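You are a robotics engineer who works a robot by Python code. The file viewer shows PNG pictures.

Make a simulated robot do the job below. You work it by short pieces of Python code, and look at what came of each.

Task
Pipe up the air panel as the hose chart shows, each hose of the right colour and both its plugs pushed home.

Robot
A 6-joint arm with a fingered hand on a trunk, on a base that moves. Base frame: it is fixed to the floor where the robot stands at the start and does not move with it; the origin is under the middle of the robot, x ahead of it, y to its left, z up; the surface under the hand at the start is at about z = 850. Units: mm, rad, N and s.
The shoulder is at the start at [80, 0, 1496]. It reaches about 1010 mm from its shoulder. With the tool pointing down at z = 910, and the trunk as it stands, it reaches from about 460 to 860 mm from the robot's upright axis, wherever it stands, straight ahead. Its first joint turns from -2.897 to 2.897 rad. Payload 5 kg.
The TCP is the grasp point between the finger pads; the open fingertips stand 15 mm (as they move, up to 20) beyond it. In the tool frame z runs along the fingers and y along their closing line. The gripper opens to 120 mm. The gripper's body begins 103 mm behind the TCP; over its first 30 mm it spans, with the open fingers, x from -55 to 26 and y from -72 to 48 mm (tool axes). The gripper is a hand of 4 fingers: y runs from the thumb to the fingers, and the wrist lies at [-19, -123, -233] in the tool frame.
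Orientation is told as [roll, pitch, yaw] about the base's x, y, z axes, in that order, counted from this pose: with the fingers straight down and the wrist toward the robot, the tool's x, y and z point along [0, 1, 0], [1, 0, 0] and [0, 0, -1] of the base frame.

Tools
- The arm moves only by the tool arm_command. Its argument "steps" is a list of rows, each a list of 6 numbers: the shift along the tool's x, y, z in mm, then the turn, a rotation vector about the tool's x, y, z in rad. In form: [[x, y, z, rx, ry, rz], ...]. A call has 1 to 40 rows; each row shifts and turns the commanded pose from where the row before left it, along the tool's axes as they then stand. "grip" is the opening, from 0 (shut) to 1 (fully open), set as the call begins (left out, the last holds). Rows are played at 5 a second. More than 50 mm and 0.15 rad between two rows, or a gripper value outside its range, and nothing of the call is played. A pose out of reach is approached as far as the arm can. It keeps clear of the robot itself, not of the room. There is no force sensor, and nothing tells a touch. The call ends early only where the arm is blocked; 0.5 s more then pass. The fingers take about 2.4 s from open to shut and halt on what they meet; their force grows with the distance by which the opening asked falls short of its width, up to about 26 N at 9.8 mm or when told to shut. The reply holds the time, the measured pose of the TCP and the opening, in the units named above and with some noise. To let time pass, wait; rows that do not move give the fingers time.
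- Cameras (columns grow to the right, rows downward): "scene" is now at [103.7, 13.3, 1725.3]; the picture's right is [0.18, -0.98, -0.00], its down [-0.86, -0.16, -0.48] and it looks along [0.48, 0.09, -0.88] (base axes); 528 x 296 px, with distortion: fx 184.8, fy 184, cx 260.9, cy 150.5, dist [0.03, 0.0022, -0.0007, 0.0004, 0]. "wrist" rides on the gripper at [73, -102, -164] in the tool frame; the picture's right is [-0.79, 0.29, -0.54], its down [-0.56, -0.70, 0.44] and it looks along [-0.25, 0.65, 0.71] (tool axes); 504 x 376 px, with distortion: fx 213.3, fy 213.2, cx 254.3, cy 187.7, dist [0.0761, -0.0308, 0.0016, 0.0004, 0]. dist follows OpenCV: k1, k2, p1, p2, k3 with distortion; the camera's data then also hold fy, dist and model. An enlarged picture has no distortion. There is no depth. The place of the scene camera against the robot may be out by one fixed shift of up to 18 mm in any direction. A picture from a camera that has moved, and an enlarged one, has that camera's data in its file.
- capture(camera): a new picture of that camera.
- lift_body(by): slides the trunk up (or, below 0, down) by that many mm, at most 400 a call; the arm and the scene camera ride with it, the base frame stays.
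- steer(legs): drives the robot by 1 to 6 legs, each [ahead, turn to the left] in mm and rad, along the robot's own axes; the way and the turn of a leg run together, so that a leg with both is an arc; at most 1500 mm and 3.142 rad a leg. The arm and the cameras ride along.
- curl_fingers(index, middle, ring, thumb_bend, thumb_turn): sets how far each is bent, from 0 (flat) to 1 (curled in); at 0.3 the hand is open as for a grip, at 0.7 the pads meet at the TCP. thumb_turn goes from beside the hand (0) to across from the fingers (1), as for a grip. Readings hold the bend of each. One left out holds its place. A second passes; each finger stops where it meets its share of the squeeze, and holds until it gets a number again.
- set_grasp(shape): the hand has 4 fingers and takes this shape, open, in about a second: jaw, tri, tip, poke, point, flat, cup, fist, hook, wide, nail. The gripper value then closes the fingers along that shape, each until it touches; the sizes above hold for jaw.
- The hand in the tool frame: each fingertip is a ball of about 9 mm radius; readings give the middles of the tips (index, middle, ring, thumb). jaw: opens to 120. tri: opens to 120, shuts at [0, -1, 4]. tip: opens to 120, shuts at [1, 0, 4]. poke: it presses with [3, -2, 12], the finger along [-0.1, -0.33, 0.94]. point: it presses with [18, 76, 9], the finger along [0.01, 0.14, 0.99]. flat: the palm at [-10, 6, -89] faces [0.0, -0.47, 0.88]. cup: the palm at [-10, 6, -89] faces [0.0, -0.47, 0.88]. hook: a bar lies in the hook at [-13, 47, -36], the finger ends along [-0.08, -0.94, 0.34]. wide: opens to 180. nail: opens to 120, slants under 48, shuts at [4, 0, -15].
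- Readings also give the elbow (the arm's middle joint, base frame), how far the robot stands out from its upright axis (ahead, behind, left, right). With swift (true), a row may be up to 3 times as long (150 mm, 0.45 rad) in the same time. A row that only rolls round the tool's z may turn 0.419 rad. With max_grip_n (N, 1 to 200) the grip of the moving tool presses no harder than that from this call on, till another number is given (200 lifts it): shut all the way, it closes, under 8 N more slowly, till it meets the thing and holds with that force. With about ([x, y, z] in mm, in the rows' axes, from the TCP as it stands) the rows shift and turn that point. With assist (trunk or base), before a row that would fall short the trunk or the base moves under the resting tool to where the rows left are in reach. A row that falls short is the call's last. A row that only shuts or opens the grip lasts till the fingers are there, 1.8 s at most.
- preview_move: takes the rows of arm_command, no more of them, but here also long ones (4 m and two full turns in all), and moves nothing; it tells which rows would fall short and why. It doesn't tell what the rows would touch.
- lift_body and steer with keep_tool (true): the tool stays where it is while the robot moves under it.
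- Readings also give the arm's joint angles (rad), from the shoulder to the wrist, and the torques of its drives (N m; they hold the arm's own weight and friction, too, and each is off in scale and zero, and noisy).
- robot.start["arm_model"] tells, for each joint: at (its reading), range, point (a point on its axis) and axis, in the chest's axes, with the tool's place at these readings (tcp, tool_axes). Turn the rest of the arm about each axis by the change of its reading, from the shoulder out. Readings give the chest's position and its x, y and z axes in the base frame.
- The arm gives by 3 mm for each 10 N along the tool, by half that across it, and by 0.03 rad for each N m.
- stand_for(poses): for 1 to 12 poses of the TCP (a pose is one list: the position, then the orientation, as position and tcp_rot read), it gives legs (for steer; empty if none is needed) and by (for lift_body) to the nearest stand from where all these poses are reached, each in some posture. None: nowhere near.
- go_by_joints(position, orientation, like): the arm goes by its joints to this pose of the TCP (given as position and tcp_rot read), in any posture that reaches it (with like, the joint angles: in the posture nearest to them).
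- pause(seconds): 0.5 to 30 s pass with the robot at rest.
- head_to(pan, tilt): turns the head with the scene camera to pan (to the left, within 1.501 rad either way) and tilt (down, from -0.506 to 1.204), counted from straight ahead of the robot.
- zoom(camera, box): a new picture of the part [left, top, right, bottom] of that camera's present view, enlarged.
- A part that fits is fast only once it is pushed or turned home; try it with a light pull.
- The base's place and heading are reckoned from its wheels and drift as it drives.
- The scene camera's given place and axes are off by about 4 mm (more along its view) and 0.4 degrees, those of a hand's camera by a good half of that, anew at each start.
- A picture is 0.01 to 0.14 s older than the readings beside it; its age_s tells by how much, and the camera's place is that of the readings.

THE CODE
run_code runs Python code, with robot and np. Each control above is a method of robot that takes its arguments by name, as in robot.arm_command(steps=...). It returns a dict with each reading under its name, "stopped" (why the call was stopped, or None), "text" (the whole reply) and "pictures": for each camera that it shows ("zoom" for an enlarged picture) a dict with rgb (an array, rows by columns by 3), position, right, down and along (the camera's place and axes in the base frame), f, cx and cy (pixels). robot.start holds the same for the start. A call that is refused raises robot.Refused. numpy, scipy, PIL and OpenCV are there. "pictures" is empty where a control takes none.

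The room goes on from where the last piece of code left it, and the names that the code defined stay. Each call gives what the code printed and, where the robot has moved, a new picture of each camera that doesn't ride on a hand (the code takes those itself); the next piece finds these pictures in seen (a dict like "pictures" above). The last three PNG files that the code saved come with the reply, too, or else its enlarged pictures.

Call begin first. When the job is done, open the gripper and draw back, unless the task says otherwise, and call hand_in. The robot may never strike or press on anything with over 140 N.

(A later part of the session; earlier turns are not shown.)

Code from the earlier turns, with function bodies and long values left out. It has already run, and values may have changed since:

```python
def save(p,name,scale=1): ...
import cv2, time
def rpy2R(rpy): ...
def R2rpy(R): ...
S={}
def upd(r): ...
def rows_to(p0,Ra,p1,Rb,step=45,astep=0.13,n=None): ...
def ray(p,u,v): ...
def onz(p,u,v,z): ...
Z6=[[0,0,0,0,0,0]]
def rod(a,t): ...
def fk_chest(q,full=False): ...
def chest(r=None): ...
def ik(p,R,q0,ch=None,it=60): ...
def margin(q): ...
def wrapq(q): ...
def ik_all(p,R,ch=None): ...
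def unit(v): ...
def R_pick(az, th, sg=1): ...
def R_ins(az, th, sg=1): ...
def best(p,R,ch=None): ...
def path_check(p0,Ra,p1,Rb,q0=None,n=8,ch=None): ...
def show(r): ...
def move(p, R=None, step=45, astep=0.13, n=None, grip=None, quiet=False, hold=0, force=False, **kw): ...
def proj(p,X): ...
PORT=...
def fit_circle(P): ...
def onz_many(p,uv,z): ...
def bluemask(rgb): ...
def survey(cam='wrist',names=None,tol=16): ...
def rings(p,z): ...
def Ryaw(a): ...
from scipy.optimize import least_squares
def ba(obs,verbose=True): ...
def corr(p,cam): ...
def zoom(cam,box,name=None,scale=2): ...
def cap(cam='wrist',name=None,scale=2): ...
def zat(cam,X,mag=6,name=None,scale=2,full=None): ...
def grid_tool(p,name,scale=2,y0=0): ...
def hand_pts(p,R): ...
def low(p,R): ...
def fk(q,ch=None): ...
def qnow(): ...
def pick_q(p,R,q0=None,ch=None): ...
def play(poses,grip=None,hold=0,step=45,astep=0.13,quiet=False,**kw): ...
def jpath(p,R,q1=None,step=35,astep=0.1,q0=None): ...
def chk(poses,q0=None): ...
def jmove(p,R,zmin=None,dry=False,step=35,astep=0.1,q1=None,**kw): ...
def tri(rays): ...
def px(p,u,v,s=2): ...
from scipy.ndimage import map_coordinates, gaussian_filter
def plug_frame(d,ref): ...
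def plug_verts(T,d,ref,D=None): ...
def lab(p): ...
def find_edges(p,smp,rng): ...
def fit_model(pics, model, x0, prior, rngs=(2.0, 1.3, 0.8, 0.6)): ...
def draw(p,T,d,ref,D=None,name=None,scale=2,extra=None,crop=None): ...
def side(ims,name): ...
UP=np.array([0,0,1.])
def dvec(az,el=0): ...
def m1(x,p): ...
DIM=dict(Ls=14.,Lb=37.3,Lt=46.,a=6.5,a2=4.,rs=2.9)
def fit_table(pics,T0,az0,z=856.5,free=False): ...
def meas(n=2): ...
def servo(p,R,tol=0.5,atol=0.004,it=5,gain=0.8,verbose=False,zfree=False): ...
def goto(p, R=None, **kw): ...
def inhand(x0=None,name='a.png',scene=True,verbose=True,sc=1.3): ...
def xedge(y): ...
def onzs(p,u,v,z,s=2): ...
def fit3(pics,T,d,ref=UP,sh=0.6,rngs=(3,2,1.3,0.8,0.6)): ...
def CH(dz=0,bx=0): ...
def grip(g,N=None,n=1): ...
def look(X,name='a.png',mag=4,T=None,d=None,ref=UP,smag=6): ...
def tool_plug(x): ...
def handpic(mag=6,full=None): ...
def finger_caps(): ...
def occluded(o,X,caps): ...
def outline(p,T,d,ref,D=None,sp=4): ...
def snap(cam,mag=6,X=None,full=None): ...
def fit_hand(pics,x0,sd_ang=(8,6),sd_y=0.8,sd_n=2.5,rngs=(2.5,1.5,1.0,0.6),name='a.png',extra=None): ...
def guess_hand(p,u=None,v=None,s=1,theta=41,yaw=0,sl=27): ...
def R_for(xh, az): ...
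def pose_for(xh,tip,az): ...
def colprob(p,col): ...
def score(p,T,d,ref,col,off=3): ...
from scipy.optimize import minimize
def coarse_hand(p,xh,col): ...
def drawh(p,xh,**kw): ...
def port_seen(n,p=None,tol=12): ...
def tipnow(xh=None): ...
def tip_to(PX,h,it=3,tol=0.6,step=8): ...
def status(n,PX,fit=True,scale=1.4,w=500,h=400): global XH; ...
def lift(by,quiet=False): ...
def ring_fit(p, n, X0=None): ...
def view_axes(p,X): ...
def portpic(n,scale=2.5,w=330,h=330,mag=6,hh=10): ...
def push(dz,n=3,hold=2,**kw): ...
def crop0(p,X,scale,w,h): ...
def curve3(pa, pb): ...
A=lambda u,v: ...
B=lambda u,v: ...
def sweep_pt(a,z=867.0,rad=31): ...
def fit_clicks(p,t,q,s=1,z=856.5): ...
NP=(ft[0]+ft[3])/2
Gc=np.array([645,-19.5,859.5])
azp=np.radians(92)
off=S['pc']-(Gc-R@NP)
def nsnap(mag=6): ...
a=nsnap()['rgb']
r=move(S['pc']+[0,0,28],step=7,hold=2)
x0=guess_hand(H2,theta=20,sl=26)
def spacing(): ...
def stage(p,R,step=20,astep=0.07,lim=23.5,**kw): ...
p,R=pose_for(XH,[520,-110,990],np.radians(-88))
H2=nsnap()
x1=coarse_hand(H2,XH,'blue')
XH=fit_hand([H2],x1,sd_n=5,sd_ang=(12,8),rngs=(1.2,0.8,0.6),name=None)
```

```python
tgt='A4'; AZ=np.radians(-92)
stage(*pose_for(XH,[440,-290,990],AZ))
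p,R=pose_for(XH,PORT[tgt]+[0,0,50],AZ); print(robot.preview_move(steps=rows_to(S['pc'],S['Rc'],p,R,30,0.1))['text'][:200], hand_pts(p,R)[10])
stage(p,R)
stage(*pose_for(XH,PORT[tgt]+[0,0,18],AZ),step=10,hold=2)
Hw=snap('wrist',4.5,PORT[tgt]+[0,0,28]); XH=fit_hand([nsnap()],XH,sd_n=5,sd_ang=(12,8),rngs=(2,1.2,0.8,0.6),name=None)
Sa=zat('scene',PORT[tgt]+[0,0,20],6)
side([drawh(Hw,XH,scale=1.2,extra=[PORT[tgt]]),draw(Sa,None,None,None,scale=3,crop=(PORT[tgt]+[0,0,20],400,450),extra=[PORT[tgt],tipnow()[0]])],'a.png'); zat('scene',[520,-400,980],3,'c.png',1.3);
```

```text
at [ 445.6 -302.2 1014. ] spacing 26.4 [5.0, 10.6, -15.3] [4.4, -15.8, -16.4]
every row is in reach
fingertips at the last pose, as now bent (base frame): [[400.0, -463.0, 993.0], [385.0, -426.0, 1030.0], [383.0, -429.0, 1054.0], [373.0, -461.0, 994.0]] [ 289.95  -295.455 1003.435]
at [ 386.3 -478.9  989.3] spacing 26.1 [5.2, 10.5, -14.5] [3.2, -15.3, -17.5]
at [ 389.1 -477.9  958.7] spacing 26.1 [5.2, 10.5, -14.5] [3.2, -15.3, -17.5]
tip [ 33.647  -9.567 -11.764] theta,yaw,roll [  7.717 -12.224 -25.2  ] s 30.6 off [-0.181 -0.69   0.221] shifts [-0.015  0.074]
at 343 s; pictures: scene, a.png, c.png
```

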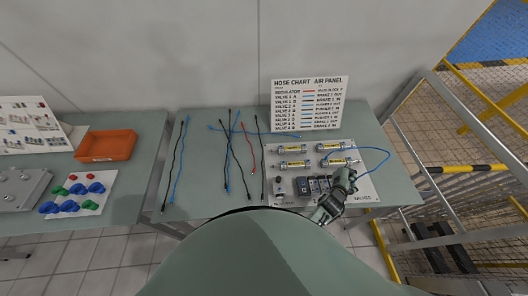

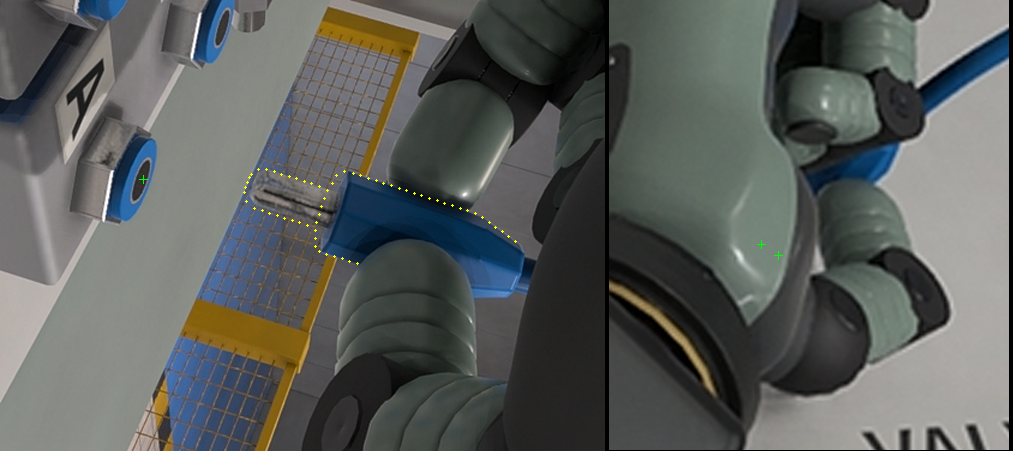

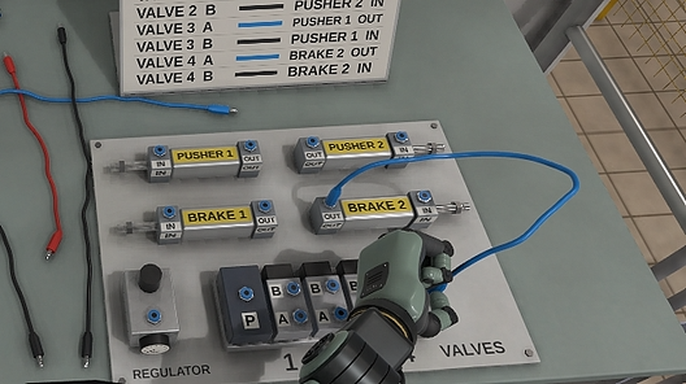

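```python
_caps_tip=finger_caps
def finger_caps():
    if S['r']['shape']!='nail': return _caps_tip()
    ft=np.array(S['r']['fingertips']); i,t=ft[0],ft[3]
    L=[(t,t+[0,-24,2],10.3),(t+[0,-24,2],t+[0,-38,-35],13.5),(t+[0,-38,-35],np.array([8,-52,-110.]),21),
       (i,i+[2,22,2],9.3),(i+[2,22,2],i+[5,38,-20],11),(ft[1],np.array([-14,12,-34.]),10),(np.array([-10,-10,-100.]),np.array([-19,-123,-233.]),45)]
    return [(S['p']+S['R']@np.array(a),S['p']+S['R']@np.array(b),r) for a,b,r in L]
XH0=np.r_[29.702,-2.67,2.085,np.radians([28.373,-0.997,-1.168])]
H2=nsnap(); XH=fit_hand([H2],XH0,sd_n=5,sd_ang=(3,3),rngs=(0.7,0.5),name=None)
side([drawh(H2,XH0,scale=1.6,crop=(tipnow(XH0)[0]+[0,0,18],500,400)),drawh(H2,XH,scale=1.6,crop=(tipnow(XH0)[0]+[0,0,18],500,400))],'a.png')
```

```text
tip [29.907 -3.28   1.717] theta,yaw,roll [29.141 -0.692 -0.826] s 31.1 off [-1.445 -0.504  2.579] shifts [-0.021  0.057]
at 343 s; pictures: a.png
```

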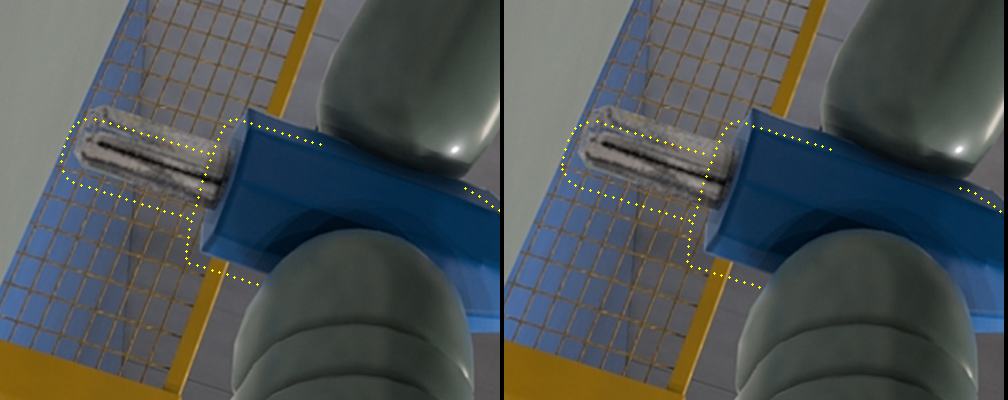

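```python
def colprob(p,col):
    k='cp2_'+col
    if k not in p:
        a=gaussian_filter(p['rgb'].astype(float),(0.5,0.5,0)); r,g,b=a[...,0],a[...,1],a[...,2]; mx=a.max(-1)
        if col=='blue': v=np.clip(((b-r)/(b+12)-0.38)/0.3,0,1)**2
        elif col=='red': v=np.clip(((r-g)/(r+12)-0.2)/0.3,0,1)
        else: v=np.clip((62-mx)/14,0,1)*np.clip(1-(g-r-3)/5,0,1)
        p[k]=gaussian_filter(v,0.7)
    return p[k]
_find0=find_edges
def find_edges(p,smp,rng):
    E,w=_find0(p,smp,rng); part=np.array([s[0] for s in smp]); w=w*np.where(part==1,0.35,1)
    if p.get('col') in ('blue','red'):
        c=colprob(p,p['col']); ts=np.arange(-rng-1,rng+1.01,0.5); X=np.array([s[5] for s in smp]); N=np.array([s[4] for s in smp])
        P=X[:,None,:]+N[:,None,:]*ts[None,:,None]; v=map_coordinates(c,[P[...,1],P[...,0]],order=1,mode='nearest')
        g=v[:,:-4]-v[:,4:]; tt=ts[2:-2]; k=(g*np.exp(-0.5*(tt/(1.2*rng))**2)).argmax(1); i=np.arange(len(k))
        b=part==0; E[b]=(X+N*(tt[k][:,None]+0.4))[b]; w[b]=((g[i,k]>0.15)&(k>0)&(k<len(tt)-1))[b]*1.0
    return E,w
def est(col,x0=None,coarse=True,sd=(8,6),pic=None,**g):
    global XH
    H=pic or nsnap(); H['col']=col
    x0=XH if x0 is None else x0
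    if g: x0=guess_hand(H,**g)
    x1=coarse_hand(H,x0,col) if coarse else x0
    XH=fit_hand([H],x1,sd_n=3.5,sd_ang=sd,rngs=(1.5,1.0,0.7,0.5),name=None)
    return drawh(H,XH,scale=1.4,crop=(tipnow()[0]-tipnow()[1]*21,500,380))
a=est('blue',XH0); b=est('blue',np.r_[XH[:3],np.radians([18,-4,0])]); side([a,b],'a.png')
```

```text
coarse [ 2.148  0.743 -2.38 ] score 0.51
tip [29.933 -2.296 -0.852] theta,yaw,roll [24.932  0.54  -3.179] s 29.7 off [-1.216 -0.176  2.62 ] shifts [-0.013  0.03 ]
coarse [-1.926  0.795 -1.308] score 0.55
tip [32.473 -7.655 -9.083] theta,yaw,roll [10.008 -9.492 23.341] s 29.5 off [-0.394 -0.387  1.859] shifts [-0.017  0.047]
at 343 s; pictures: a.png
```

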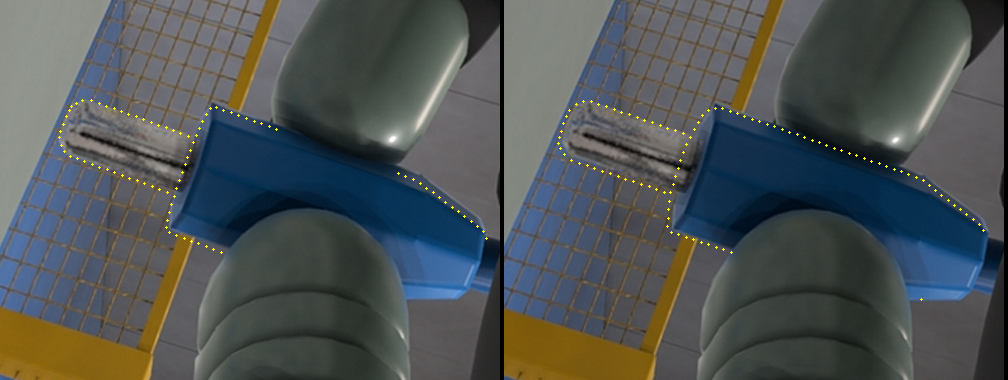

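```python
def wire(p,xh,scale=4,w=500,h=520,s=12,gam=0.6,on=True):
    T,d,e=tool_plug(xh); T=p['tp']+p['tR']@T; d=p['tR']@d; e=p['tR']@e
    im=cv2.resize((255*(p['rgb']/255.)**gam).astype(np.uint8),None,fx=scale,fy=scale,interpolation=cv2.INTER_CUBIC)
    B,St=plug_verts(T,d,e); U=(proj(p,B)+.5)*scale-.5
    if on:
        for k in range(3):
            for j in range(8):
                cv2.circle(im,tuple(int(round(v)) for v in U[8*k+j]),2,(255,255,0) if (B[8*k+j]-B[8*k:8*k+8].mean(0))@(p['position']-T)>0 else (255,0,0),-1)
        u=(proj(p,T)[0]+.5)*scale; cv2.drawMarker(im,(int(u[0]),int(u[1])),(0,255,0),cv2.MARKER_CROSS,9,1)
    u=(proj(p,T-d*s)[0]+.5)*scale; x0=int(np.clip(u[0]-w/2,0,im.shape[1]-w)); y0=int(np.clip(u[1]-h/2,0,im.shape[0]-h))
    return im[y0:y0+h,x0:x0+w]
def facing(p,xh):
    T,d,e=tool_plug(xh); cam=p['tR'].T@(p['position']-p['tp']); return np.degrees(np.arcsin(d@unit(cam-(T-d*14))))
H2=nsnap(); XA=np.r_[29.933,-2.296,-0.852,np.radians([24.932,0.54,-3.179])]; XB_=XH.copy()
print(facing(H2,XA),facing(H2,XB_))
side([wire(H2,XA),wire(H2,XB_)],'a.png')
```

```text
-4.221093343429301 13.698366939172917
at 343 s; pictures: a.png
```

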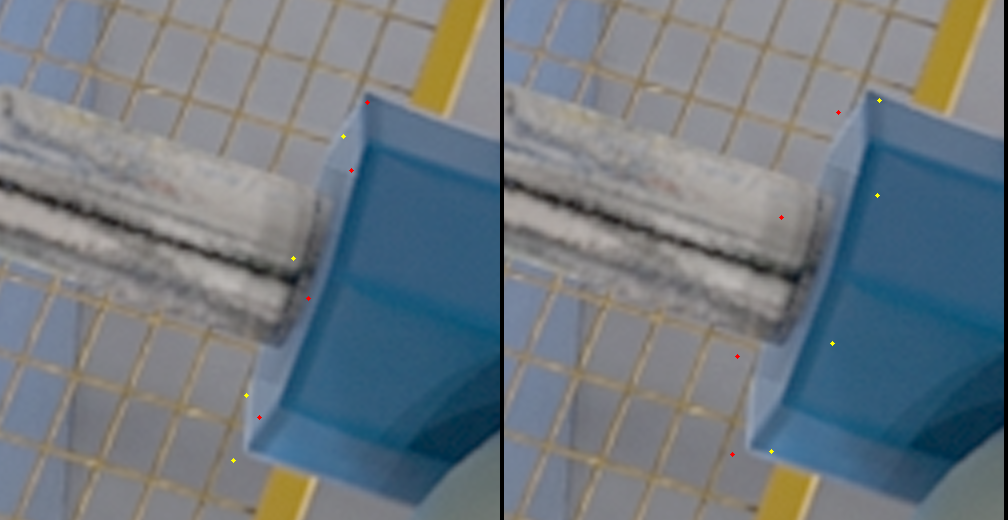

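```python
# edge list of the octagonal body: (vertex a, vertex b, face 1, face 2); faces 0-7 sides, 8-15 taper, 16 front, 17 rear
ED=[]
for j in range(8):
    k=(j+1)%8
    ED+=[(j,k,j,16),(8+j,8+k,j,8+j),(16+j,16+k,8+j,17),(j,8+j,(j-1)%8,j),(8+j,16+j,8+(j-1)%8,8+j)]
ED=np.array(ED); NS=8; TS=(np.arange(NS)+.5)/NS
FV=np.array([[j,(j+1)%8,8+j] for j in range(8)]+[[8+j,8+(j+1)%8,16+j] for j in range(8)]+[[0,3,6],[16,19,22]])
def prep(p):
    if 'G' in p: return
    L=cv2.cvtColor(((p['rgb']/255.)**0.7).astype(np.float32),cv2.COLOR_RGB2Lab)
    p['G']={s:(gaussian_filter(L,(s,s,0),order=(0,1,0))*s,gaussian_filter(L,(s,s,0),order=(1,0,0))*s) for s in (1.0,2.2)}
    m=np.zeros(p['rgb'].shape[:2],np.uint8); mi=m.copy()
    for n,(A,B,r) in enumerate(p.get('caps',[])):
        if n>5: continue
        for t in np.linspace(0,1,10):
            C=A+(B-A)*t; z=(C-p['position'])@p['along']
            if z<30: continue
            u=proj(p,C)[0]; rr=r*p['f']/z*np.linalg.norm(C-p['position'])/z
            if n<3: cv2.circle(m,(int(u[0]),int(u[1])),int(rr),1,-1)
            elif n==3: cv2.circle(mi,(int(u[0]),int(u[1])),int(rr*0.93),1,-1)
    p['M']=1-np.maximum(m,mi).astype(float)
def edge_geom(p,T,d,e):
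    B,St=plug_verts(T,d,e); o=p['position']; ctr=T-d*28
    nrm=np.cross(B[FV[:,1]]-B[FV[:,0]],B[FV[:,2]]-B[FV[:,0]]); nrm/=np.linalg.norm(nrm,axis=1)[:,None]
    nrm*=np.sign(((B[FV[:,0]]-ctr)*nrm).sum(1))[:,None]
    vv=o-B[FV[:,0]]; fac=(nrm*vv).sum(1)/np.linalg.norm(vv,axis=1)
    f1,f2=fac[ED[:,2]],fac[ED[:,3]]; vis=(f1>0)|(f2>0); sil=(f1>0)^(f2>0)
    w=np.where(sil,1.0,0.7*np.clip(np.minimum(f1,f2)/0.08,0,1))[vis]
    w=w*np.where((ED[vis,2]<8)&(ED[vis,3]==ED[vis,2]+8),np.where(sil[vis],1,0.3),1)*np.where((ED[vis,3]==16)|(ED[vis,3]==17),1.6,1)
    U=proj(p,B); A_,B_=U[ED[vis,0]],U[ED[vis,1]]; Ln=np.linalg.norm(B_-A_,axis=1)+1e-6
    X=(A_[:,None]+(B_-A_)[:,None]*TS[None,:,None]).reshape(-1,2); Tn=np.repeat((B_-A_)/Ln[:,None],NS,0); W=np.repeat(w*Ln/NS,NS); sl=np.repeat(sil[vis],NS); fr=np.repeat(ED[vis,3]==16,NS)
    # stem
    sd=unit(np.cross(d,o-T)); a=proj(p,np.array([T-d*2+sd*DIM['rs'],T-d*12+sd*DIM['rs'],T-d*2-sd*DIM['rs'],T-d*12-sd*DIM['rs'],T,T-d*14]))
    ax=unit(a[5]-a[4]); hw=np.linalg.norm(a[0]-a[2])/2
    if fac[16]>0: W=W*~(fr&sl&(np.abs((X-a[4])@np.array([-ax[1],ax[0]]))<hw))
    Xs=np.vstack([a[0]+(a[1]-a[0])*TS[:,None],a[2]+(a[3]-a[2])*TS[:,None]]); Ls=np.linalg.norm(a[1]-a[0])/NS
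    return np.vstack([X,Xs]),np.vstack([Tn,np.tile(ax,(2*NS,1))]),np.r_[W,np.full(2*NS,0.5*Ls)],np.r_[sl,np.zeros(2*NS,bool)]
def bil(I,X):
    x=np.clip(X[:,0],0,I.shape[1]-1.001); y=np.clip(X[:,1],0,I.shape[0]-1.001); i=y.astype(int); j=x.astype(int); a=y-i; b=x-j
    if I.ndim==3: a=a[:,None]; b=b[:,None]
    return (I[i,j]*(1-b)+I[i,j+1]*b)*(1-a)+(I[i+1,j]*(1-b)+I[i+1,j+1]*b)*a
def escore(p,T,d,e,s,col=None):
    X,Tn,W,sl=edge_geom(p,T,d,e); gx,gy=bil(p['G'][s][0],X),bil(p['G'][s][1],X)
    gn=np.linalg.norm(gx*Tn[:,1:2]-gy*Tn[:,0:1],axis=1); gt=np.linalg.norm(gx*Tn[:,0:1]+gy*Tn[:,1:2],axis=1)
    g=np.maximum(gn-1.5*gt,0); v=np.log1p(g/0.35)/3-0.15
    sc=(v*W*bil(p['M'],X)).sum()
    if col:
        c=colprob(p,col); ctr=proj(p,T-d*28)[0]; N=np.c_[Tn[:,1],-Tn[:,0]]; N*=np.sign(((X-ctr)*N).sum(1))[:,None]
        sc+=0.5*((bil(c,X-N*2.5*s)-bil(c,X+N*2.5*s))*W*sl*bil(p['M'],X)).sum()
    return sc/(p['f']/((T-p['position'])@p['along']))
from scipy.optimize import differential_evolution
def fit_edges(p,xh,col,wide=1.0,seed=0,tipclick=None):
    prep(p); mid=(p['ft'][0]+p['ft'][3])/2; T0,d0,_=tool_plug(xh); s0=(T0-mid)@d0; c0=T0-d0*s0
    cam=p['tR'].T@(p['position']-p['tp']); v=unit(c0-cam); m=unit(np.cross(d0,v)); w=np.cross(m,d0)
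    def mk(u):
        d=unit(d0+m*np.tan(np.radians(u[0]))+w*np.tan(np.radians(u[1]))); c=c0+m*u[2]+v*u[3]
        return np.r_[c+d*(s0+u[4]),np.arctan2(d[2],d[0]),np.arcsin(d[1]),np.radians(u[5])]
    def f(u,s):
        T,d,e=tool_plug(mk(u)); c=T+d*((mid-T)@d)-mid; nn=unit(np.cross(d,[0,1,0])); yy=np.cross(nn,d)
        pr=0.6*((c@yy)/0.8)**2+0.5*((c@nn)/3.0)**2
        if tipclick is not None: pr+=0.5*(np.linalg.norm(proj(p,p['tp']+p['tR']@T)[0]-tipclick)/4)**2
        return -escore(p,p['tp']+p['tR']@T,p['tR']@d,p['tR']@e,s,col)+pr
    bd=[(-10*wide,10*wide),(-16*wide,16*wide),(-3*wide,3*wide),(-5,5),(-4*wide,4*wide),(-24,24)]
    r=differential_evolution(f,bd,args=(2.2,),popsize=9,maxiter=45,tol=1e-3,seed=seed,polish=False,mutation=(0.4,0.9),recombination=0.85)
    c=[]
    for u0 in [r.x]+[r.x+np.array([0,a,0,0,0,b]) for a,b in ((4,0),(-4,0),(0,11),(0,22),(0,-11))]:
        q=minimize(f,u0,args=(1.0,),method='Nelder-Mead',options=dict(initial_simplex=u0+np.vstack([np.zeros(6),np.diag([1,2.5,.3,1,.3,5])]),xatol=.03,fatol=.01,maxfev=500)); c.append(q)
    c.sort(key=lambda q:q.fun); x=mk(c[0].x); T,d,e=tool_plug(x)
    print('tip',T,'theta,yaw,roll',np.degrees(x[3:6]).round(1),'facing %.1f'%facing(p,x),'s %.1f'%((T-mid)@d),'off',(T+d*((mid-T)@d)-mid).round(1),'| alt',[(round(-q.fun,1),round(facing(p,mk(q.x)),1)) for q in c[:4]])
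    return x
def wire2(p,xh,scale=2,w=640,h=400,s=21,gam=0.65):
    T,d,e=tool_plug(xh); T=p['tp']+p['tR']@T; d=p['tR']@d; e=p['tR']@e; prep(p)
    im=cv2.resize((255*(p['rgb']/255.)**gam).astype(np.uint8),None,fx=scale,fy=scale,interpolation=cv2.INTER_CUBIC)
    X,Tn,W,sl=edge_geom(p,T,d,e)
    for x,ww,mm in list(zip(X,W,bil(p['M'],X)))[::2]:
        if ww>0 and mm>.5: u=(x+.5)*scale-.5; cv2.circle(im,(int(round(u[0])),int(round(u[1]))),1,(255,255,0),-1)
    u=(proj(p,T)[0]+.5)*scale; cv2.drawMarker(im,(int(u[0]),int(u[1])),(0,255,0),cv2.MARKER_CROSS,9,1)
    u=(proj(p,T-d*s)[0]+.5)*scale; x0=int(np.clip(u[0]-w/2,0,max(0,im.shape[1]-w))); y0=int(np.clip(u[1]-h/2,0,max(0,im.shape[0]-h)))
    return im[y0:y0+h,x0:x0+w]
t0=time.time()
XH=fit_edges(H2,XA,'blue'); print(time.time()-t0); x2=fit_edges(H2,XB_,'blue',seed=1)
side([wire2(H2,XH,2.5,800,450)],'a.png')
```

```text
tip [29.857 -3.172 -2.482] theta,yaw,roll [22.  -2.5 -4.5] facing -0.0 s 28.9 off [-1.1  0.5  2.7] | alt [(np.float64(56.3), np.float64(-0.0)), (np.float64(56.3), np.float64(-0.2)), (np.float64(56.3), np.float64(-0.3)), (np.float64(56.2), np.float64(-0.4))]
3.4292497634887695
tip [29.598 -2.873 -2.078] theta,yaw,roll [22.3 -2.3 -4.2] facing -0.3 s 28.8 off [-1.2  0.7  3. ] | alt [(np.float64(56.3), np.float64(-0.3)), (np.float64(56.3), np.float64(-0.4)), (np.float64(56.2), np.float64(-0.2)), (np.float64(56.2), np.float64(-0.3))]
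at 343 s; pictures: a.png
```

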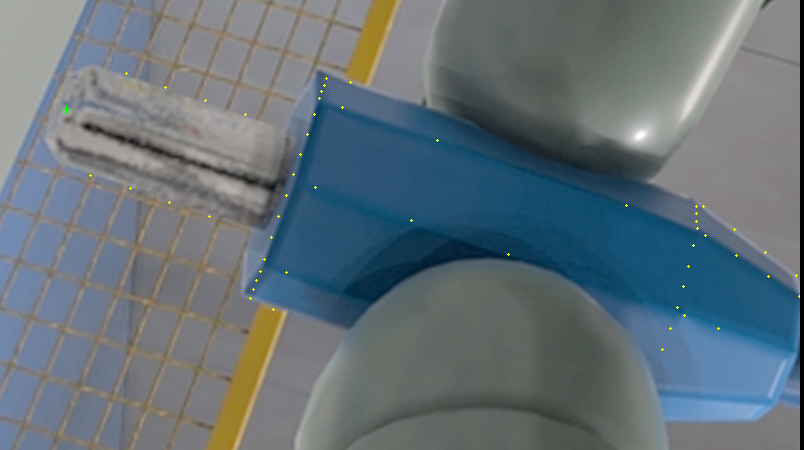

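```python
_es=escore
def escore(p,T,d,e,s,col=None): return _es(p,T,d,e,s,col if s>2 and col!='none' else None)
XM=np.r_[31.7,-6.1,-6.7,np.radians([14.4,-6.6,22])]
T,d,e=tool_plug(XM); print(escore(H2,H2['tp']+H2['tR']@T,H2['tR']@d,H2['tR']@e,1.0))
XH=fit_edges(H2,XA,'none'); x2=fit_edges(H2,XM,'none',seed=1,wide=0.4)
side([wire2(H2,XH,2,500,400,14),wire2(H2,x2,2,500,400,14)],'a.png')
```

```text
16.22817408436082
tip [31.323 -5.266 -5.189] theta,yaw,roll [17.  -5.9 -3.6] facing 5.9 s 29.2 off [-0.7  0.2  2.3] | alt [(np.float64(49.7), np.float64(5.9)), (np.float64(47.3), np.float64(-0.0)), (np.float64(47.2), np.float64(-0.0)), (np.float64(46.9), np.float64(-0.0))]
tip [31.006 -4.535 -4.062] theta,yaw,roll [16.3 -6.6 -4.9] facing 6.9 s 29.1 off [-1.   1.2  3.8] | alt [(np.float64(51.9), np.float64(6.9)), (np.float64(51.9), np.float64(6.8)), (np.float64(51.5), np.float64(6.6)), (np.float64(50.8), np.float64(6.7))]
at 343 s; pictures: a.png
```

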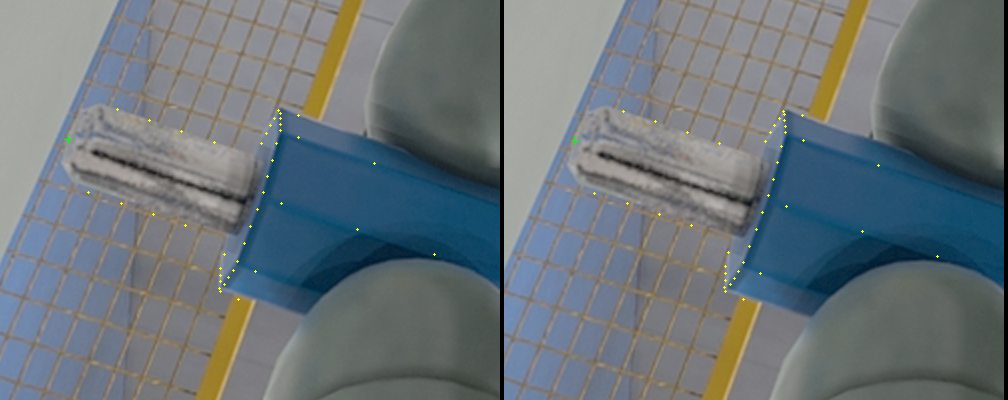

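```python
XH=(XH+x2)/2
def side_view(n,xh=None,mag=6,hh=12,ppm=12,lat_r=18,z0=-12,z1=34,gam=0.7,grid=True,pic=None,X=None):
    # the wrist picture rectified so that up is up, at the port's distance; ticks every 5 mm
    X=PORT[n] if X is None else X
    p=pic or snap('wrist',mag,X+[0,0,hh]); fw,lat,upv=view_axes(p,X)
    a=np.arange(-lat_r,lat_r,1/ppm); b=np.arange(z1,z0,-1/ppm); A_,B_=np.meshgrid(a,b)
    uv=proj(p,X+A_.reshape(-1,1)*lat+B_.reshape(-1,1)*UP).astype(np.float32)
    im=cv2.remap((255*(p['rgb']/255.)**gam).astype(np.uint8),uv[:,0].reshape(A_.shape),uv[:,1].reshape(A_.shape),cv2.INTER_CUBIC)
    raw=cv2.remap(np.ascontiguousarray(p['rgb']).astype(np.uint8),uv[:,0].reshape(A_.shape),uv[:,1].reshape(A_.shape),cv2.INTER_LINEAR)
    def topx(Y):
        o=p['position']; d=Y-o; t=((X-o)@fw)/(d@fw); Z=o+d*t-X; return (int(round((Z@lat+lat_r)*ppm)),int(round((z1-Z[2])*ppm)))
    if grid:
        for k in range(-15,16,5): cv2.line(im,(int((k+lat_r)*ppm),0),(int((k+lat_r)*ppm),12 if k else 24),(255,255,255),1); cv2.line(im,(int((k+lat_r)*ppm),im.shape[0]-(12 if k else 24)),(int((k+lat_r)*ppm),im.shape[0]),(255,255,255),1)
        for k in range(-10,int(z1),5): cv2.line(im,(0,int((z1-k)*ppm)),(12 if k else 24,int((z1-k)*ppm)),(255,255,255),1)
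        cv2.drawMarker(im,topx(X),(255,0,0),cv2.MARKER_CROSS,11,1)
        if xh is not None: cv2.drawMarker(im,topx(tipnow(xh)[0]),(0,255,0),cv2.MARKER_CROSS,11,1)
    S['sv']=dict(p=p,fw=fw,lat=lat,raw=raw,a=a,b=b,X=X,el=np.degrees(np.arcsin(-unit(X-p['position'])[2])))
    return im
def port_lat():
    # centre of the blue ring in the last side view, from its left and right ends
    v=S['sv']; c=colprob({'rgb':v['raw']},'blue'); a,b=v['a'],v['b']; rows=(b<1.0+2*np.sin(np.radians(max(v['el'],0))))&(b>-3.5)
    prof=np.sort(c[rows],0)[-8:].mean(0); on=(prof>0.3)&(np.abs(a)<12); l,r=a[on].min(),a[on].max()
    e=(np.abs(a-l-0.6)<0.3)|(np.abs(a-r+0.6)<0.3); rr=(b<5)&(b>-6); col=c[rr][:,e].mean(1); zz=b[rr][col>0.3]
    print('ring ends %.1f %.1f width %.1f centre %.2f z-range %s elev %.1f'%(l,r,r-l,(l+r)/2,(zz.min().round(1),zz.max().round(1)) if len(zz) else None,v['el']))
    return v['X']+v['lat']*(l+r)/2
p,R=pose_for(XH,PORT[tgt]+[0,0,14],AZ); print('camera',hand_pts(p,R)[10])
stage(p,R,step=10,astep=0.05,hold=2)
H2=nsnap(); XH=fit_edges(H2,XH,'none',wide=0.5)
a=side_view(tgt,XH); PX=port_lat(); print(tipnow()[0]-PX,tipnow()[1]); side([a,wire2(H2,XH,2,560,552,16)],'a.png')
```

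```text
camera [ 292.778 -297.585  923.234]
at [ 387.9 -477.5  955.1] spacing 26.1 [5.2, 10.5, -14.5] [3.2, -15.3, -17.5]
tip [30.291 -5.322 -6.13 ] theta,yaw,roll [17.7 -6.4 -5. ] facing 5.6 s 28.0 off [-0.4  0.2  1.4] | alt [(np.float64(54.0), np.float64(5.6)), (np.float64(54.0), np.float64(5.5)), (np.float64(53.8), np.float64(6.0)), (np.float64(53.6), np.float64(6.3))]
ring ends -7.0 6.4 width 13.4 centre -0.29 z-range (np.float64(-1.3), np.float64(0.3)) elev 1.9
[ 1.895  2.692 13.145] [ 0.001 -0.014 -1.   ]
at 345 s; pictures: scene, a.png
```

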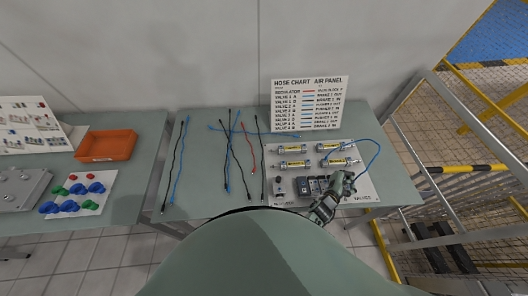

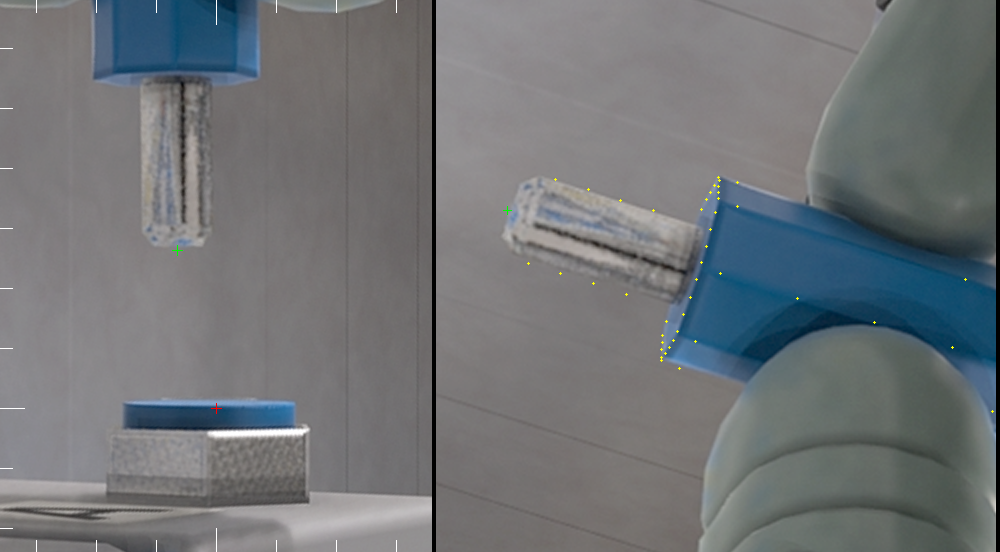

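```python
DIM['rs']=3.0
PX=PORT[tgt]+S['sv']['lat']*(-0.55)+[0,0,0.3]
def tip_to(PX,h,it=5,tol=0.55,step=6):
    for i in range(it):
        e=PX+[0,0,h]-tipnow()[0]
        if np.linalg.norm(e[:2])<tol and abs(e[2])<1.0: break
        move(S['pc']+e*(1 if np.linalg.norm(e)>2.5 else 0.55),step=step,hold=1,quiet=True)
    print('tip rel',tipnow()[0]-PX,'dir',tipnow()[1],'its',i)
tip_to(PX,6,it=2); tip_to(PX,2.5)
a=side_view(tgt,XH,z1=24,ppm=10,lat_r=15)
push(6,n=3,hold=2); print(tipnow()[0]-PX); b=side_view(tgt,XH,z1=24,ppm=10,lat_r=15); side([a,b],'a.png')
```

```text
tip rel [-0.006 -0.221  6.645] dir [ 0.001 -0.014 -1.   ] its 1
tip rel [-0.048  0.351  1.832] dir [-0.001 -0.015 -1.   ] its 3
p [ 385.7 -480.9  939.4] lag [ 2.834 -1.184 -1.07 ] [6.2, 10.6, -14.5] [2.2, -15.1, -16.8] tq 7.43 9.15 
[-0.519 -0.791 -2.839]
at 349 s; pictures: scene, a.png
```

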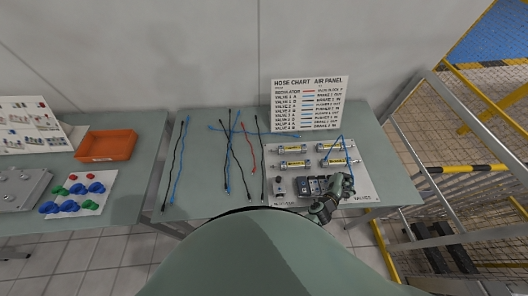

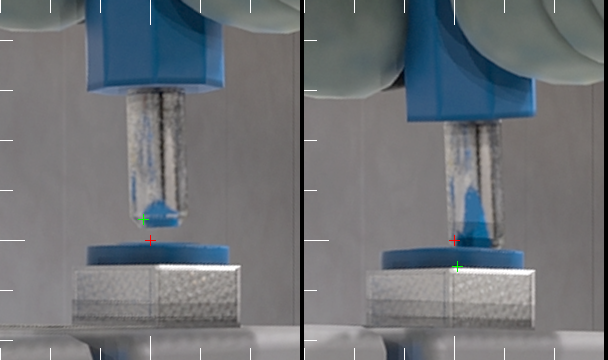

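```python
H2=nsnap(); x0=XH.copy(); x0[:3]-=tool_plug(XH)[1]*3; Xc=fit_edges(H2,x0,'none'); print(tipnow(Xc)[0]-PX,tipnow(Xc)[1],S['sv']['fw'])
a=wire2(H2,Xc,1.7,500,400,18)
push(-7,n=3,hold=2); H2=nsnap(); XH=fit_edges(H2,Xc,'none'); print(tipnow()[0]-PX,tipnow()[1],spacing())
side([a,wire2(H2,XH,1.7,500,400,18)],'a.png')
```

```text
tip [26.898 -3.946 -0.426] theta,yaw,roll [27.4 -3.1 20.4] facing -3.5 s 27.2 off [-1.4 -0.2  2.7] | alt [(np.float64(46.1), np.float64(-3.5)), (np.float64(45.8), np.float64(-1.9)), (np.float64(45.0), np.float64(-0.9)), (np.float64(45.0), np.float64(-0.9))]
[ 0.401 -7.282 -1.118] [ 0.048 -0.183 -0.982] [ 0.463 -0.887  0.   ]
p [ 387.7 -480.3  945. ] lag [ 4.834 -0.584 -2.47 ] [4.6, 10.3, -13.8] [2.5, -14.9, -16.3] tq 9.09 10.98 
tip [23.52 -2.79  3.17] theta,yaw,roll [32.   0.1 20.5] facing -9.0 s 26.6 off [-2.6 -0.5  4.1] | alt [(np.float64(44.9), np.float64(-9.0)), (np.float64(44.5), np.float64(-7.0)), (np.float64(43.0), np.float64(-6.9)), (np.float64(43.0), np.float64(-6.9))]
[  3.158 -11.215   6.764] [ 0.103 -0.266 -0.959] 25.410627697874766
at 350 s; pictures: scene, a.png
```

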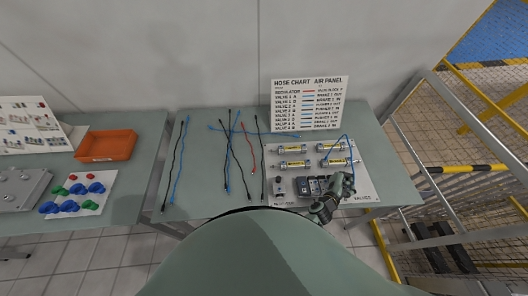

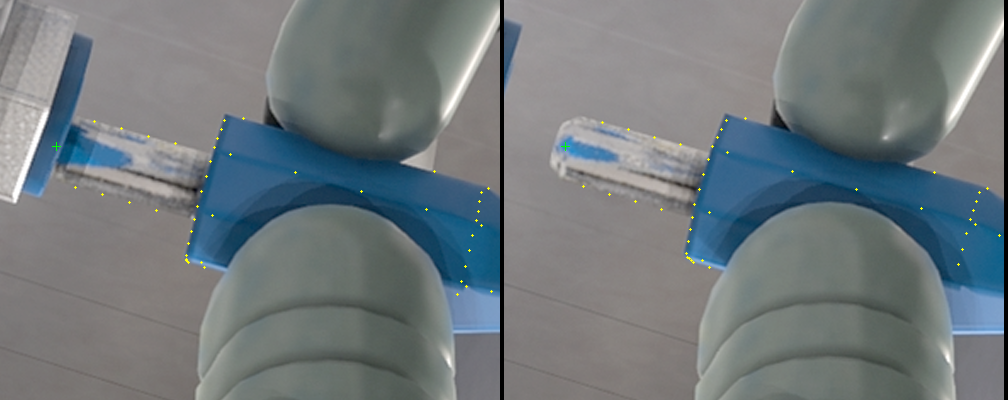

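```python
def edge_geom(p,T,d,e,k=1.0):
    D=dict(DIM); 
    for key in D: D[key]=DIM[key]*k
    B,St=plug_verts(T,d,e,D); o=p['position']; ctr=T-d*28
    nrm=np.cross(B[FV[:,1]]-B[FV[:,0]],B[FV[:,2]]-B[FV[:,0]]); nrm/=np.linalg.norm(nrm,axis=1)[:,None]
    nrm*=np.sign(((B[FV[:,0]]-ctr)*nrm).sum(1))[:,None]
    vv=o-B[FV[:,0]]; fac=(nrm*vv).sum(1)/np.linalg.norm(vv,axis=1)
    f1,f2=fac[ED[:,2]],fac[ED[:,3]]; vis=(f1>0)|(f2>0); sil=(f1>0)^(f2>0)
    lo=np.clip((np.minimum(f1,f2)-0.02)/0.06,0,1); hi=np.clip((np.maximum(f1,f2)-0.02)/0.06,0,1)
    w=np.where(sil,hi,1-0.3*lo)[vis]
    w=w*np.where((ED[vis,2]<8)&(ED[vis,3]==ED[vis,2]+8),np.where(sil[vis],1,0.3),1)*np.where((ED[vis,3]==16)|(ED[vis,3]==17),1.6,1)
    U=proj(p,B); A_,B_=U[ED[vis,0]],U[ED[vis,1]]; Ln=np.linalg.norm(B_-A_,axis=1)+1e-6
    X=(A_[:,None]+(B_-A_)[:,None]*TS[None,:,None]).reshape(-1,2); Tn=np.repeat((B_-A_)/Ln[:,None],NS,0); W=np.repeat(w*Ln/NS,NS); sl=np.repeat(sil[vis],NS); fr=np.repeat(ED[vis,3]==16,NS)
    sd=unit(np.cross(d,o-T)); rs=D['rs']; nr=unit(o-T-d*((o-T)@d))*np.sign(-(o-T)@d)*2.1
    a=proj(p,np.array([T-d*2+sd*rs,T-d*12+sd*rs,T-d*2-sd*rs,T-d*12-sd*rs,T,T-d*14,T-nr+sd*1.3,T-nr-sd*1.3]))
    ax=unit(a[5]-a[4]); hw=np.linalg.norm(a[0]-a[2])/2
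    if fac[16]>0: W=W*~(fr&sl&(np.abs((X-a[4])@np.array([-ax[1],ax[0]]))<hw))
    Xs=np.vstack([a[0]+(a[1]-a[0])*TS[:,None],a[2]+(a[3]-a[2])*TS[:,None]]); Ls=np.linalg.norm(a[1]-a[0])/NS
    return np.vstack([X,Xs]),np.vstack([Tn,np.tile(ax,(2*NS,1))]),np.r_[W,np.full(2*NS,0.6*Ls)],np.r_[sl,np.zeros(2*NS,bool)]
def escore(p,T,d,e,s,k=1.0):
    X,Tn,W,sl=edge_geom(p,T,d,e,k); gx,gy=bil(p['G'][s][0],X),bil(p['G'][s][1],X)
    gn=np.linalg.norm(gx*Tn[:,1:2]-gy*Tn[:,0:1],axis=1); gt=np.linalg.norm(gx*Tn[:,0:1]+gy*Tn[:,1:2],axis=1)
    g=np.maximum(gn-1.5*gt,0); v=np.log1p(g/0.35)/3-0.15
    return (v*W*bil(p['M'],X)).sum()/(p['f']/((T-p['position'])@p['along']))/k
def fit_edges(p,xh,wide=1.0,seed=0,fscan=(-12,-8,-4,0,4,8,12),verbose=True):
    prep(p); mid=(p['ft'][0]+p['ft'][3])/2; T0,d0,_=tool_plug(xh); s0=(T0-mid)@d0; c0=T0-d0*s0
    cam=p['tR'].T@(p['position']-p['tp']); v=unit(c0-cam); m=unit(np.cross(d0,v)); w=np.cross(m,d0); yax=unit(p['ft'][0]-p['ft'][3])
    def mk(u):
        d=unit(d0+m*np.tan(np.radians(u[0]))+w*np.tan(np.radians(u[1]))); yy=unit(yax-d*(yax@d)); c=c0+m*u[2]+d*u[4]
        vv=unit(c-cam); c=c+vv*((mid-c)@yy)/(vv@yy)     # depth: the axis passes midway between the pads
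        return np.r_[c+d*s0,np.arctan2(d[2],d[0]),np.arcsin(d[1]),np.radians(u[5])]
    def f(u,s):
        T,d,e=tool_plug(mk(u)); c=T+d*((mid-T)@d)-mid
        return -escore(p,p['tp']+p['tR']@T,p['tR']@d,p['tR']@e,s,1+u[3]/100)+0.3*(c@c)/16+0.3*(u[3]/1.5)**2
    bd=[(-10*wide,10*wide),(-16*wide,16*wide),(-3*wide,3*wide),(-2,2),(-4*wide,4*wide),(-24,24)]
    r=differential_evolution(f,bd,args=(2.2,),popsize=10,maxiter=50,tol=1e-3,seed=seed,polish=False,mutation=(0.4,0.9),recombination=0.85)
    def nm(u0,n=350): return minimize(f,u0,args=(1.0,),method='Nelder-Mead',options=dict(initial_simplex=u0+np.vstack([np.zeros(6),np.diag([1,2,.3,.7,.3,5])]),xatol=.03,fatol=.01,maxfev=n))
    c=[nm(r.x+np.array([0,0,0,0,0,b])) for b in (0,11,22,-11)]; b0=min(c,key=lambda q:q.fun).x
    fc=lambda u: proj(p,p['tp']+p['tR']@(mk(u)[:3]-14*tool_plug(mk(u))[1]))[0]
    for a in fscan:
        if a==0: continue
        u=b0+np.array([0,a,0,0,0,0]); q=least_squares(lambda z: fc(u+np.array([0,0,z[0],0,z[1],0]))-fc(b0),[0,0]).x
        c.append(nm(u+np.array([0,0,q[0],0,q[1],0])))
    c.sort(key=lambda q:q.fun); bb=nm(c[0].x,500); x=mk(bb.x); T,d,e=tool_plug(x); p['k']=1+bb.x[3]/100
    if verbose: print('tip',T.round(1),'th,yaw,roll',np.degrees(x[3:6]).round(1),'facing %.1f'%facing(p,x),'s %.1f'%((T-mid)@d),'off',(T+d*((mid-T)@d)-mid).round(1),'k %.1f'%bb.x[3],'| alt',' '.join('%.1f@%.1f'%(-q.fun,facing(p,mk(q.x))) for q in c[:6]))
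    return x
def wire2(p,xh,scale=2,w=640,h=400,s=21,gam=0.65):
    T,d,e=tool_plug(xh); T=p['tp']+p['tR']@T; d=p['tR']@d; e=p['tR']@e; prep(p)
    im=cv2.resize((255*(p['rgb']/255.)**gam).astype(np.uint8),None,fx=scale,fy=scale,interpolation=cv2.INTER_CUBIC)
    X,Tn,W,sl=edge_geom(p,T,d,e,p.get('k',1))
    for x,ww,mm in list(zip(X,W,bil(p['M'],X)))[::2]:
        if ww>0 and mm>.5: u=(x+.5)*scale-.5; cv2.circle(im,(int(round(u[0])),int(round(u[1]))),1,(255,255,0),-1)
    u=(proj(p,T)[0]+.5)*scale; cv2.drawMarker(im,(int(u[0]),int(u[1])),(0,255,0),cv2.MARKER_CROSS,9,1)
    u=(proj(p,T-d*s)[0]+.5)*scale; x0=int(np.clip(u[0]-w/2,0,max(0,im.shape[1]-w))); y0=int(np.clip(u[1]-h/2,0,max(0,im.shape[0]-h)))
    return im[y0:y0+h,x0:x0+w]
t0=time.time(); XH=fit_edges(H2,Xc); x2=fit_edges(H2,Xc,seed=2); print(time.time()-t0)
side([wire2(H2,XH,2.6,860,480,23)],'a.png')
```

```text
tip [24. -3.  3.] th,yaw,roll [ 30.2  -1.  -24.3] facing -7.0 s 26.7 off [-2.7 -0.2  4.6] k 0.4 | alt 46.4@-7.0 46.4@-9.1 46.4@-7.2 46.0@-6.2 46.0@-6.0 43.6@-6.6
tip [24. -3.  3.] th,yaw,roll [30.2 -1.  20.7] facing -7.0 s 26.7 off [-2.7 -0.2  4.6] k 0.4 | alt 46.4@-7.0 46.4@-6.9 46.3@-7.3 46.3@-7.4 44.0@-3.3 43.6@-6.7
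10.605567932128906
at 350 s; pictures: a.png
```

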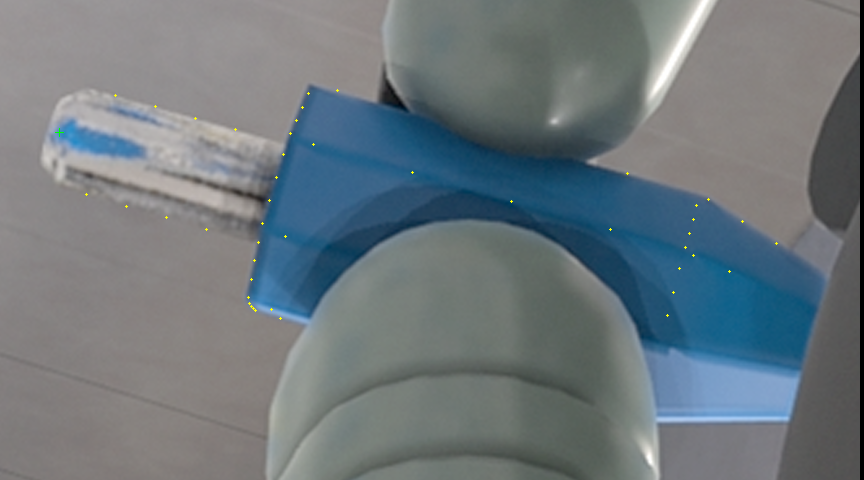

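```python
p,R=pose_for(XH,PORT[tgt]+[0,0,9],AZ); stage(p+(S['pc']-S['p'])*[1,1,0],R,step=5,astep=0.04,hold=1)
H2=nsnap(); XH=fit_edges(H2,XH,wide=0.5)
a=side_view(tgt,XH,z1=28,ppm=12); PX=port_lat(); print(tipnow()[0]-PX,tipnow()[1]); side([a,wire2(H2,XH,2,560,480,18)],'a.png')
```

```text
at [ 385.4 -475.4  944. ] spacing 25.4 [4.6, 10.3, -13.8] [2.5, -14.9, -16.3]
tip [23.6 -3.5  2.5] th,yaw,roll [27.8 -1.9 22.5] facing -4.6 s 25.9 off [-2.9 -0.3  5.5] k -0.2 | alt 45.7@-4.5 45.2@-6.4 45.2@-6.6 44.8@-6.8 44.7@-7.8 42.6@-6.8
ring ends -5.8 8.0 width 13.8 centre 1.08 z-range (np.float64(-3.0), np.float64(0.5)) elev 13.4
[-0.446  0.501  7.98 ] [-0.014  0.046 -0.999]
at 353 s; pictures: scene, a.png
```

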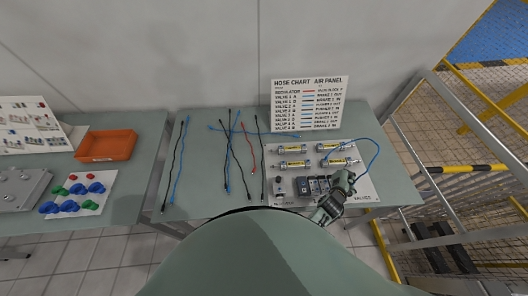

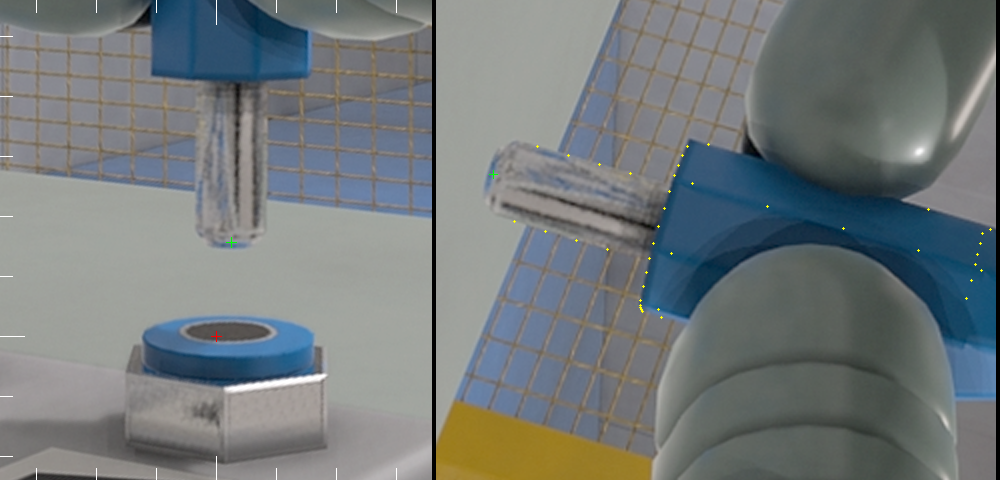

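```python
XH=0.6*XH+0.4*np.r_[x2[:5],XH[5]]; PX=PX+[0,0,0.3]
tip_to(PX,2.5,tol=0.5)
def sv(n,xh=None,**k):
    kw=dict(z1=20,z0=-8,ppm=11,lat_r=11); kw.update(k); return side_view(n,xh,**kw)
ims=[sv(tgt,XH)]
for dz in (2.5,2):
    push(dz,n=2,hold=1); print(tipnow()[0]-PX); ims.append(sv(tgt,XH))
side(ims,'a.png')
```

```text
tip rel [-0.061  0.112  3.254] dir [-0.009  0.029 -1.   ] its 2
p [ 385.5 -476.1  936.1] lag [ 3.402 -0.538 -2.427] [4.6, 10.3, -13.8] [2.5, -14.9, -16.3] tq 10.08 10.69 
[-0.204 -0.287 -0.44 ]
p [ 385.8 -476.4  935. ] lag [ 3.702 -0.838 -1.527] [4.6, 10.3, -13.8] [2.5, -14.9, -16.3] tq 9.45 10.62 
[ 0.139 -0.588 -1.546]
at 356 s; pictures: scene, a.png
```

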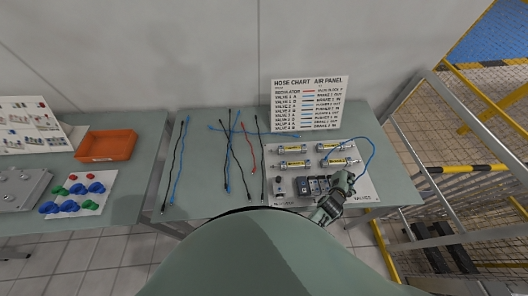

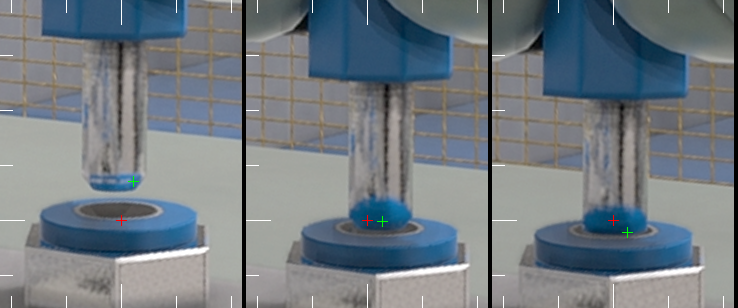

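```python
ims=[]
for dz in (3,3,3):
    push(dz,n=2,hold=1); print(tipnow()[0]-PX,spacing()); ims.append(sv(tgt,None,z1=26))
side(ims,'a.png')
```

```text
p [ 383.7 -476.8  934.2] lag [ 1.602 -1.238  0.673] [4.6, 10.3, -13.8] [2.8, -15.2, -16.7] tq 7.99 9.72 
[-1.961 -0.988 -2.346] 25.72741728195817
p [ 385.  -476.1  932.1] lag [ 2.902 -0.538  1.573] [4.6, 10.3, -13.8] [2.1, -15.6, -15.7] tq 6.59 8.28 
[-0.578 -0.374 -4.493] 26.08965312149627
p [ 385.2 -476.7  929.8] lag [ 3.102 -1.138  2.273] [4.6, 10.3, -13.8] [2.2, -15.8, -17.3] tq 7.11 7.1 
[-0.378 -0.974 -6.793] 26.442768387595123
at 359 s; pictures: scene, a.png
```

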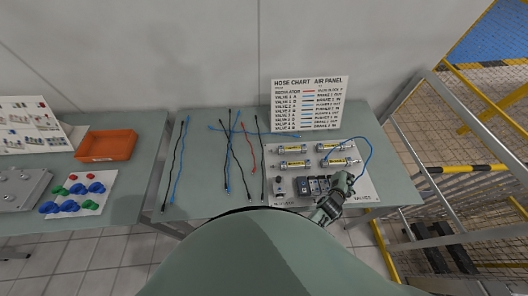

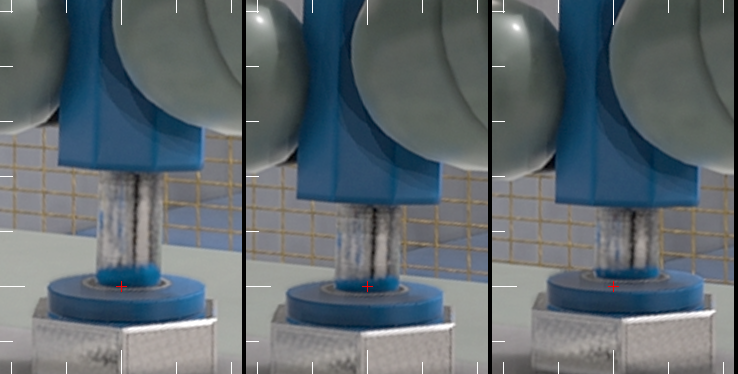

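```python
upd(robot.arm_command(steps=Z6*2,grip=0.0,max_grip_n=13))
ims=[]
for dz in (3,3,3,3):
    push(dz,n=2,hold=1); print(tipnow()[0]-PX,spacing()); ims.append(sv(tgt,None,z1=26))
    if spacing()<22: break
side(ims,'a.png')
```

```text
p [ 385.3 -476.8  926.4] lag [ 3.202 -1.238  1.873] [4.6, 10.3, -13.8] [2.1, -15.0, -16.8] tq 5.74 5.62 
[ -0.235  -1.075 -10.199] 25.599609372019724
p [ 385.3 -475.8  925.4] lag [ 3.202 -0.238  3.873] [4.6, 10.3, -13.8] [0.8, -14.6, -16.6] tq 3.92 4.78 
[ -0.291  -0.092 -11.2  ] 25.34344096605668
p [ 385.8 -474.6  921.8] lag [3.702 0.962 3.273] [4.6, 10.3, -13.8] [0.8, -14.6, -16.6] tq 3.8 4.99 
[  0.209   1.108 -14.8  ] 25.34344096605668
p [ 384.5 -477.   920.3] lag [ 2.402 -1.438  4.773] [4.6, 10.3, -13.8] [2.3, -15.4, -15.7] tq 4.81 4.75 
[ -1.091  -1.292 -16.3  ] 25.87257234988435
at 363 s; pictures: scene, a.png
```

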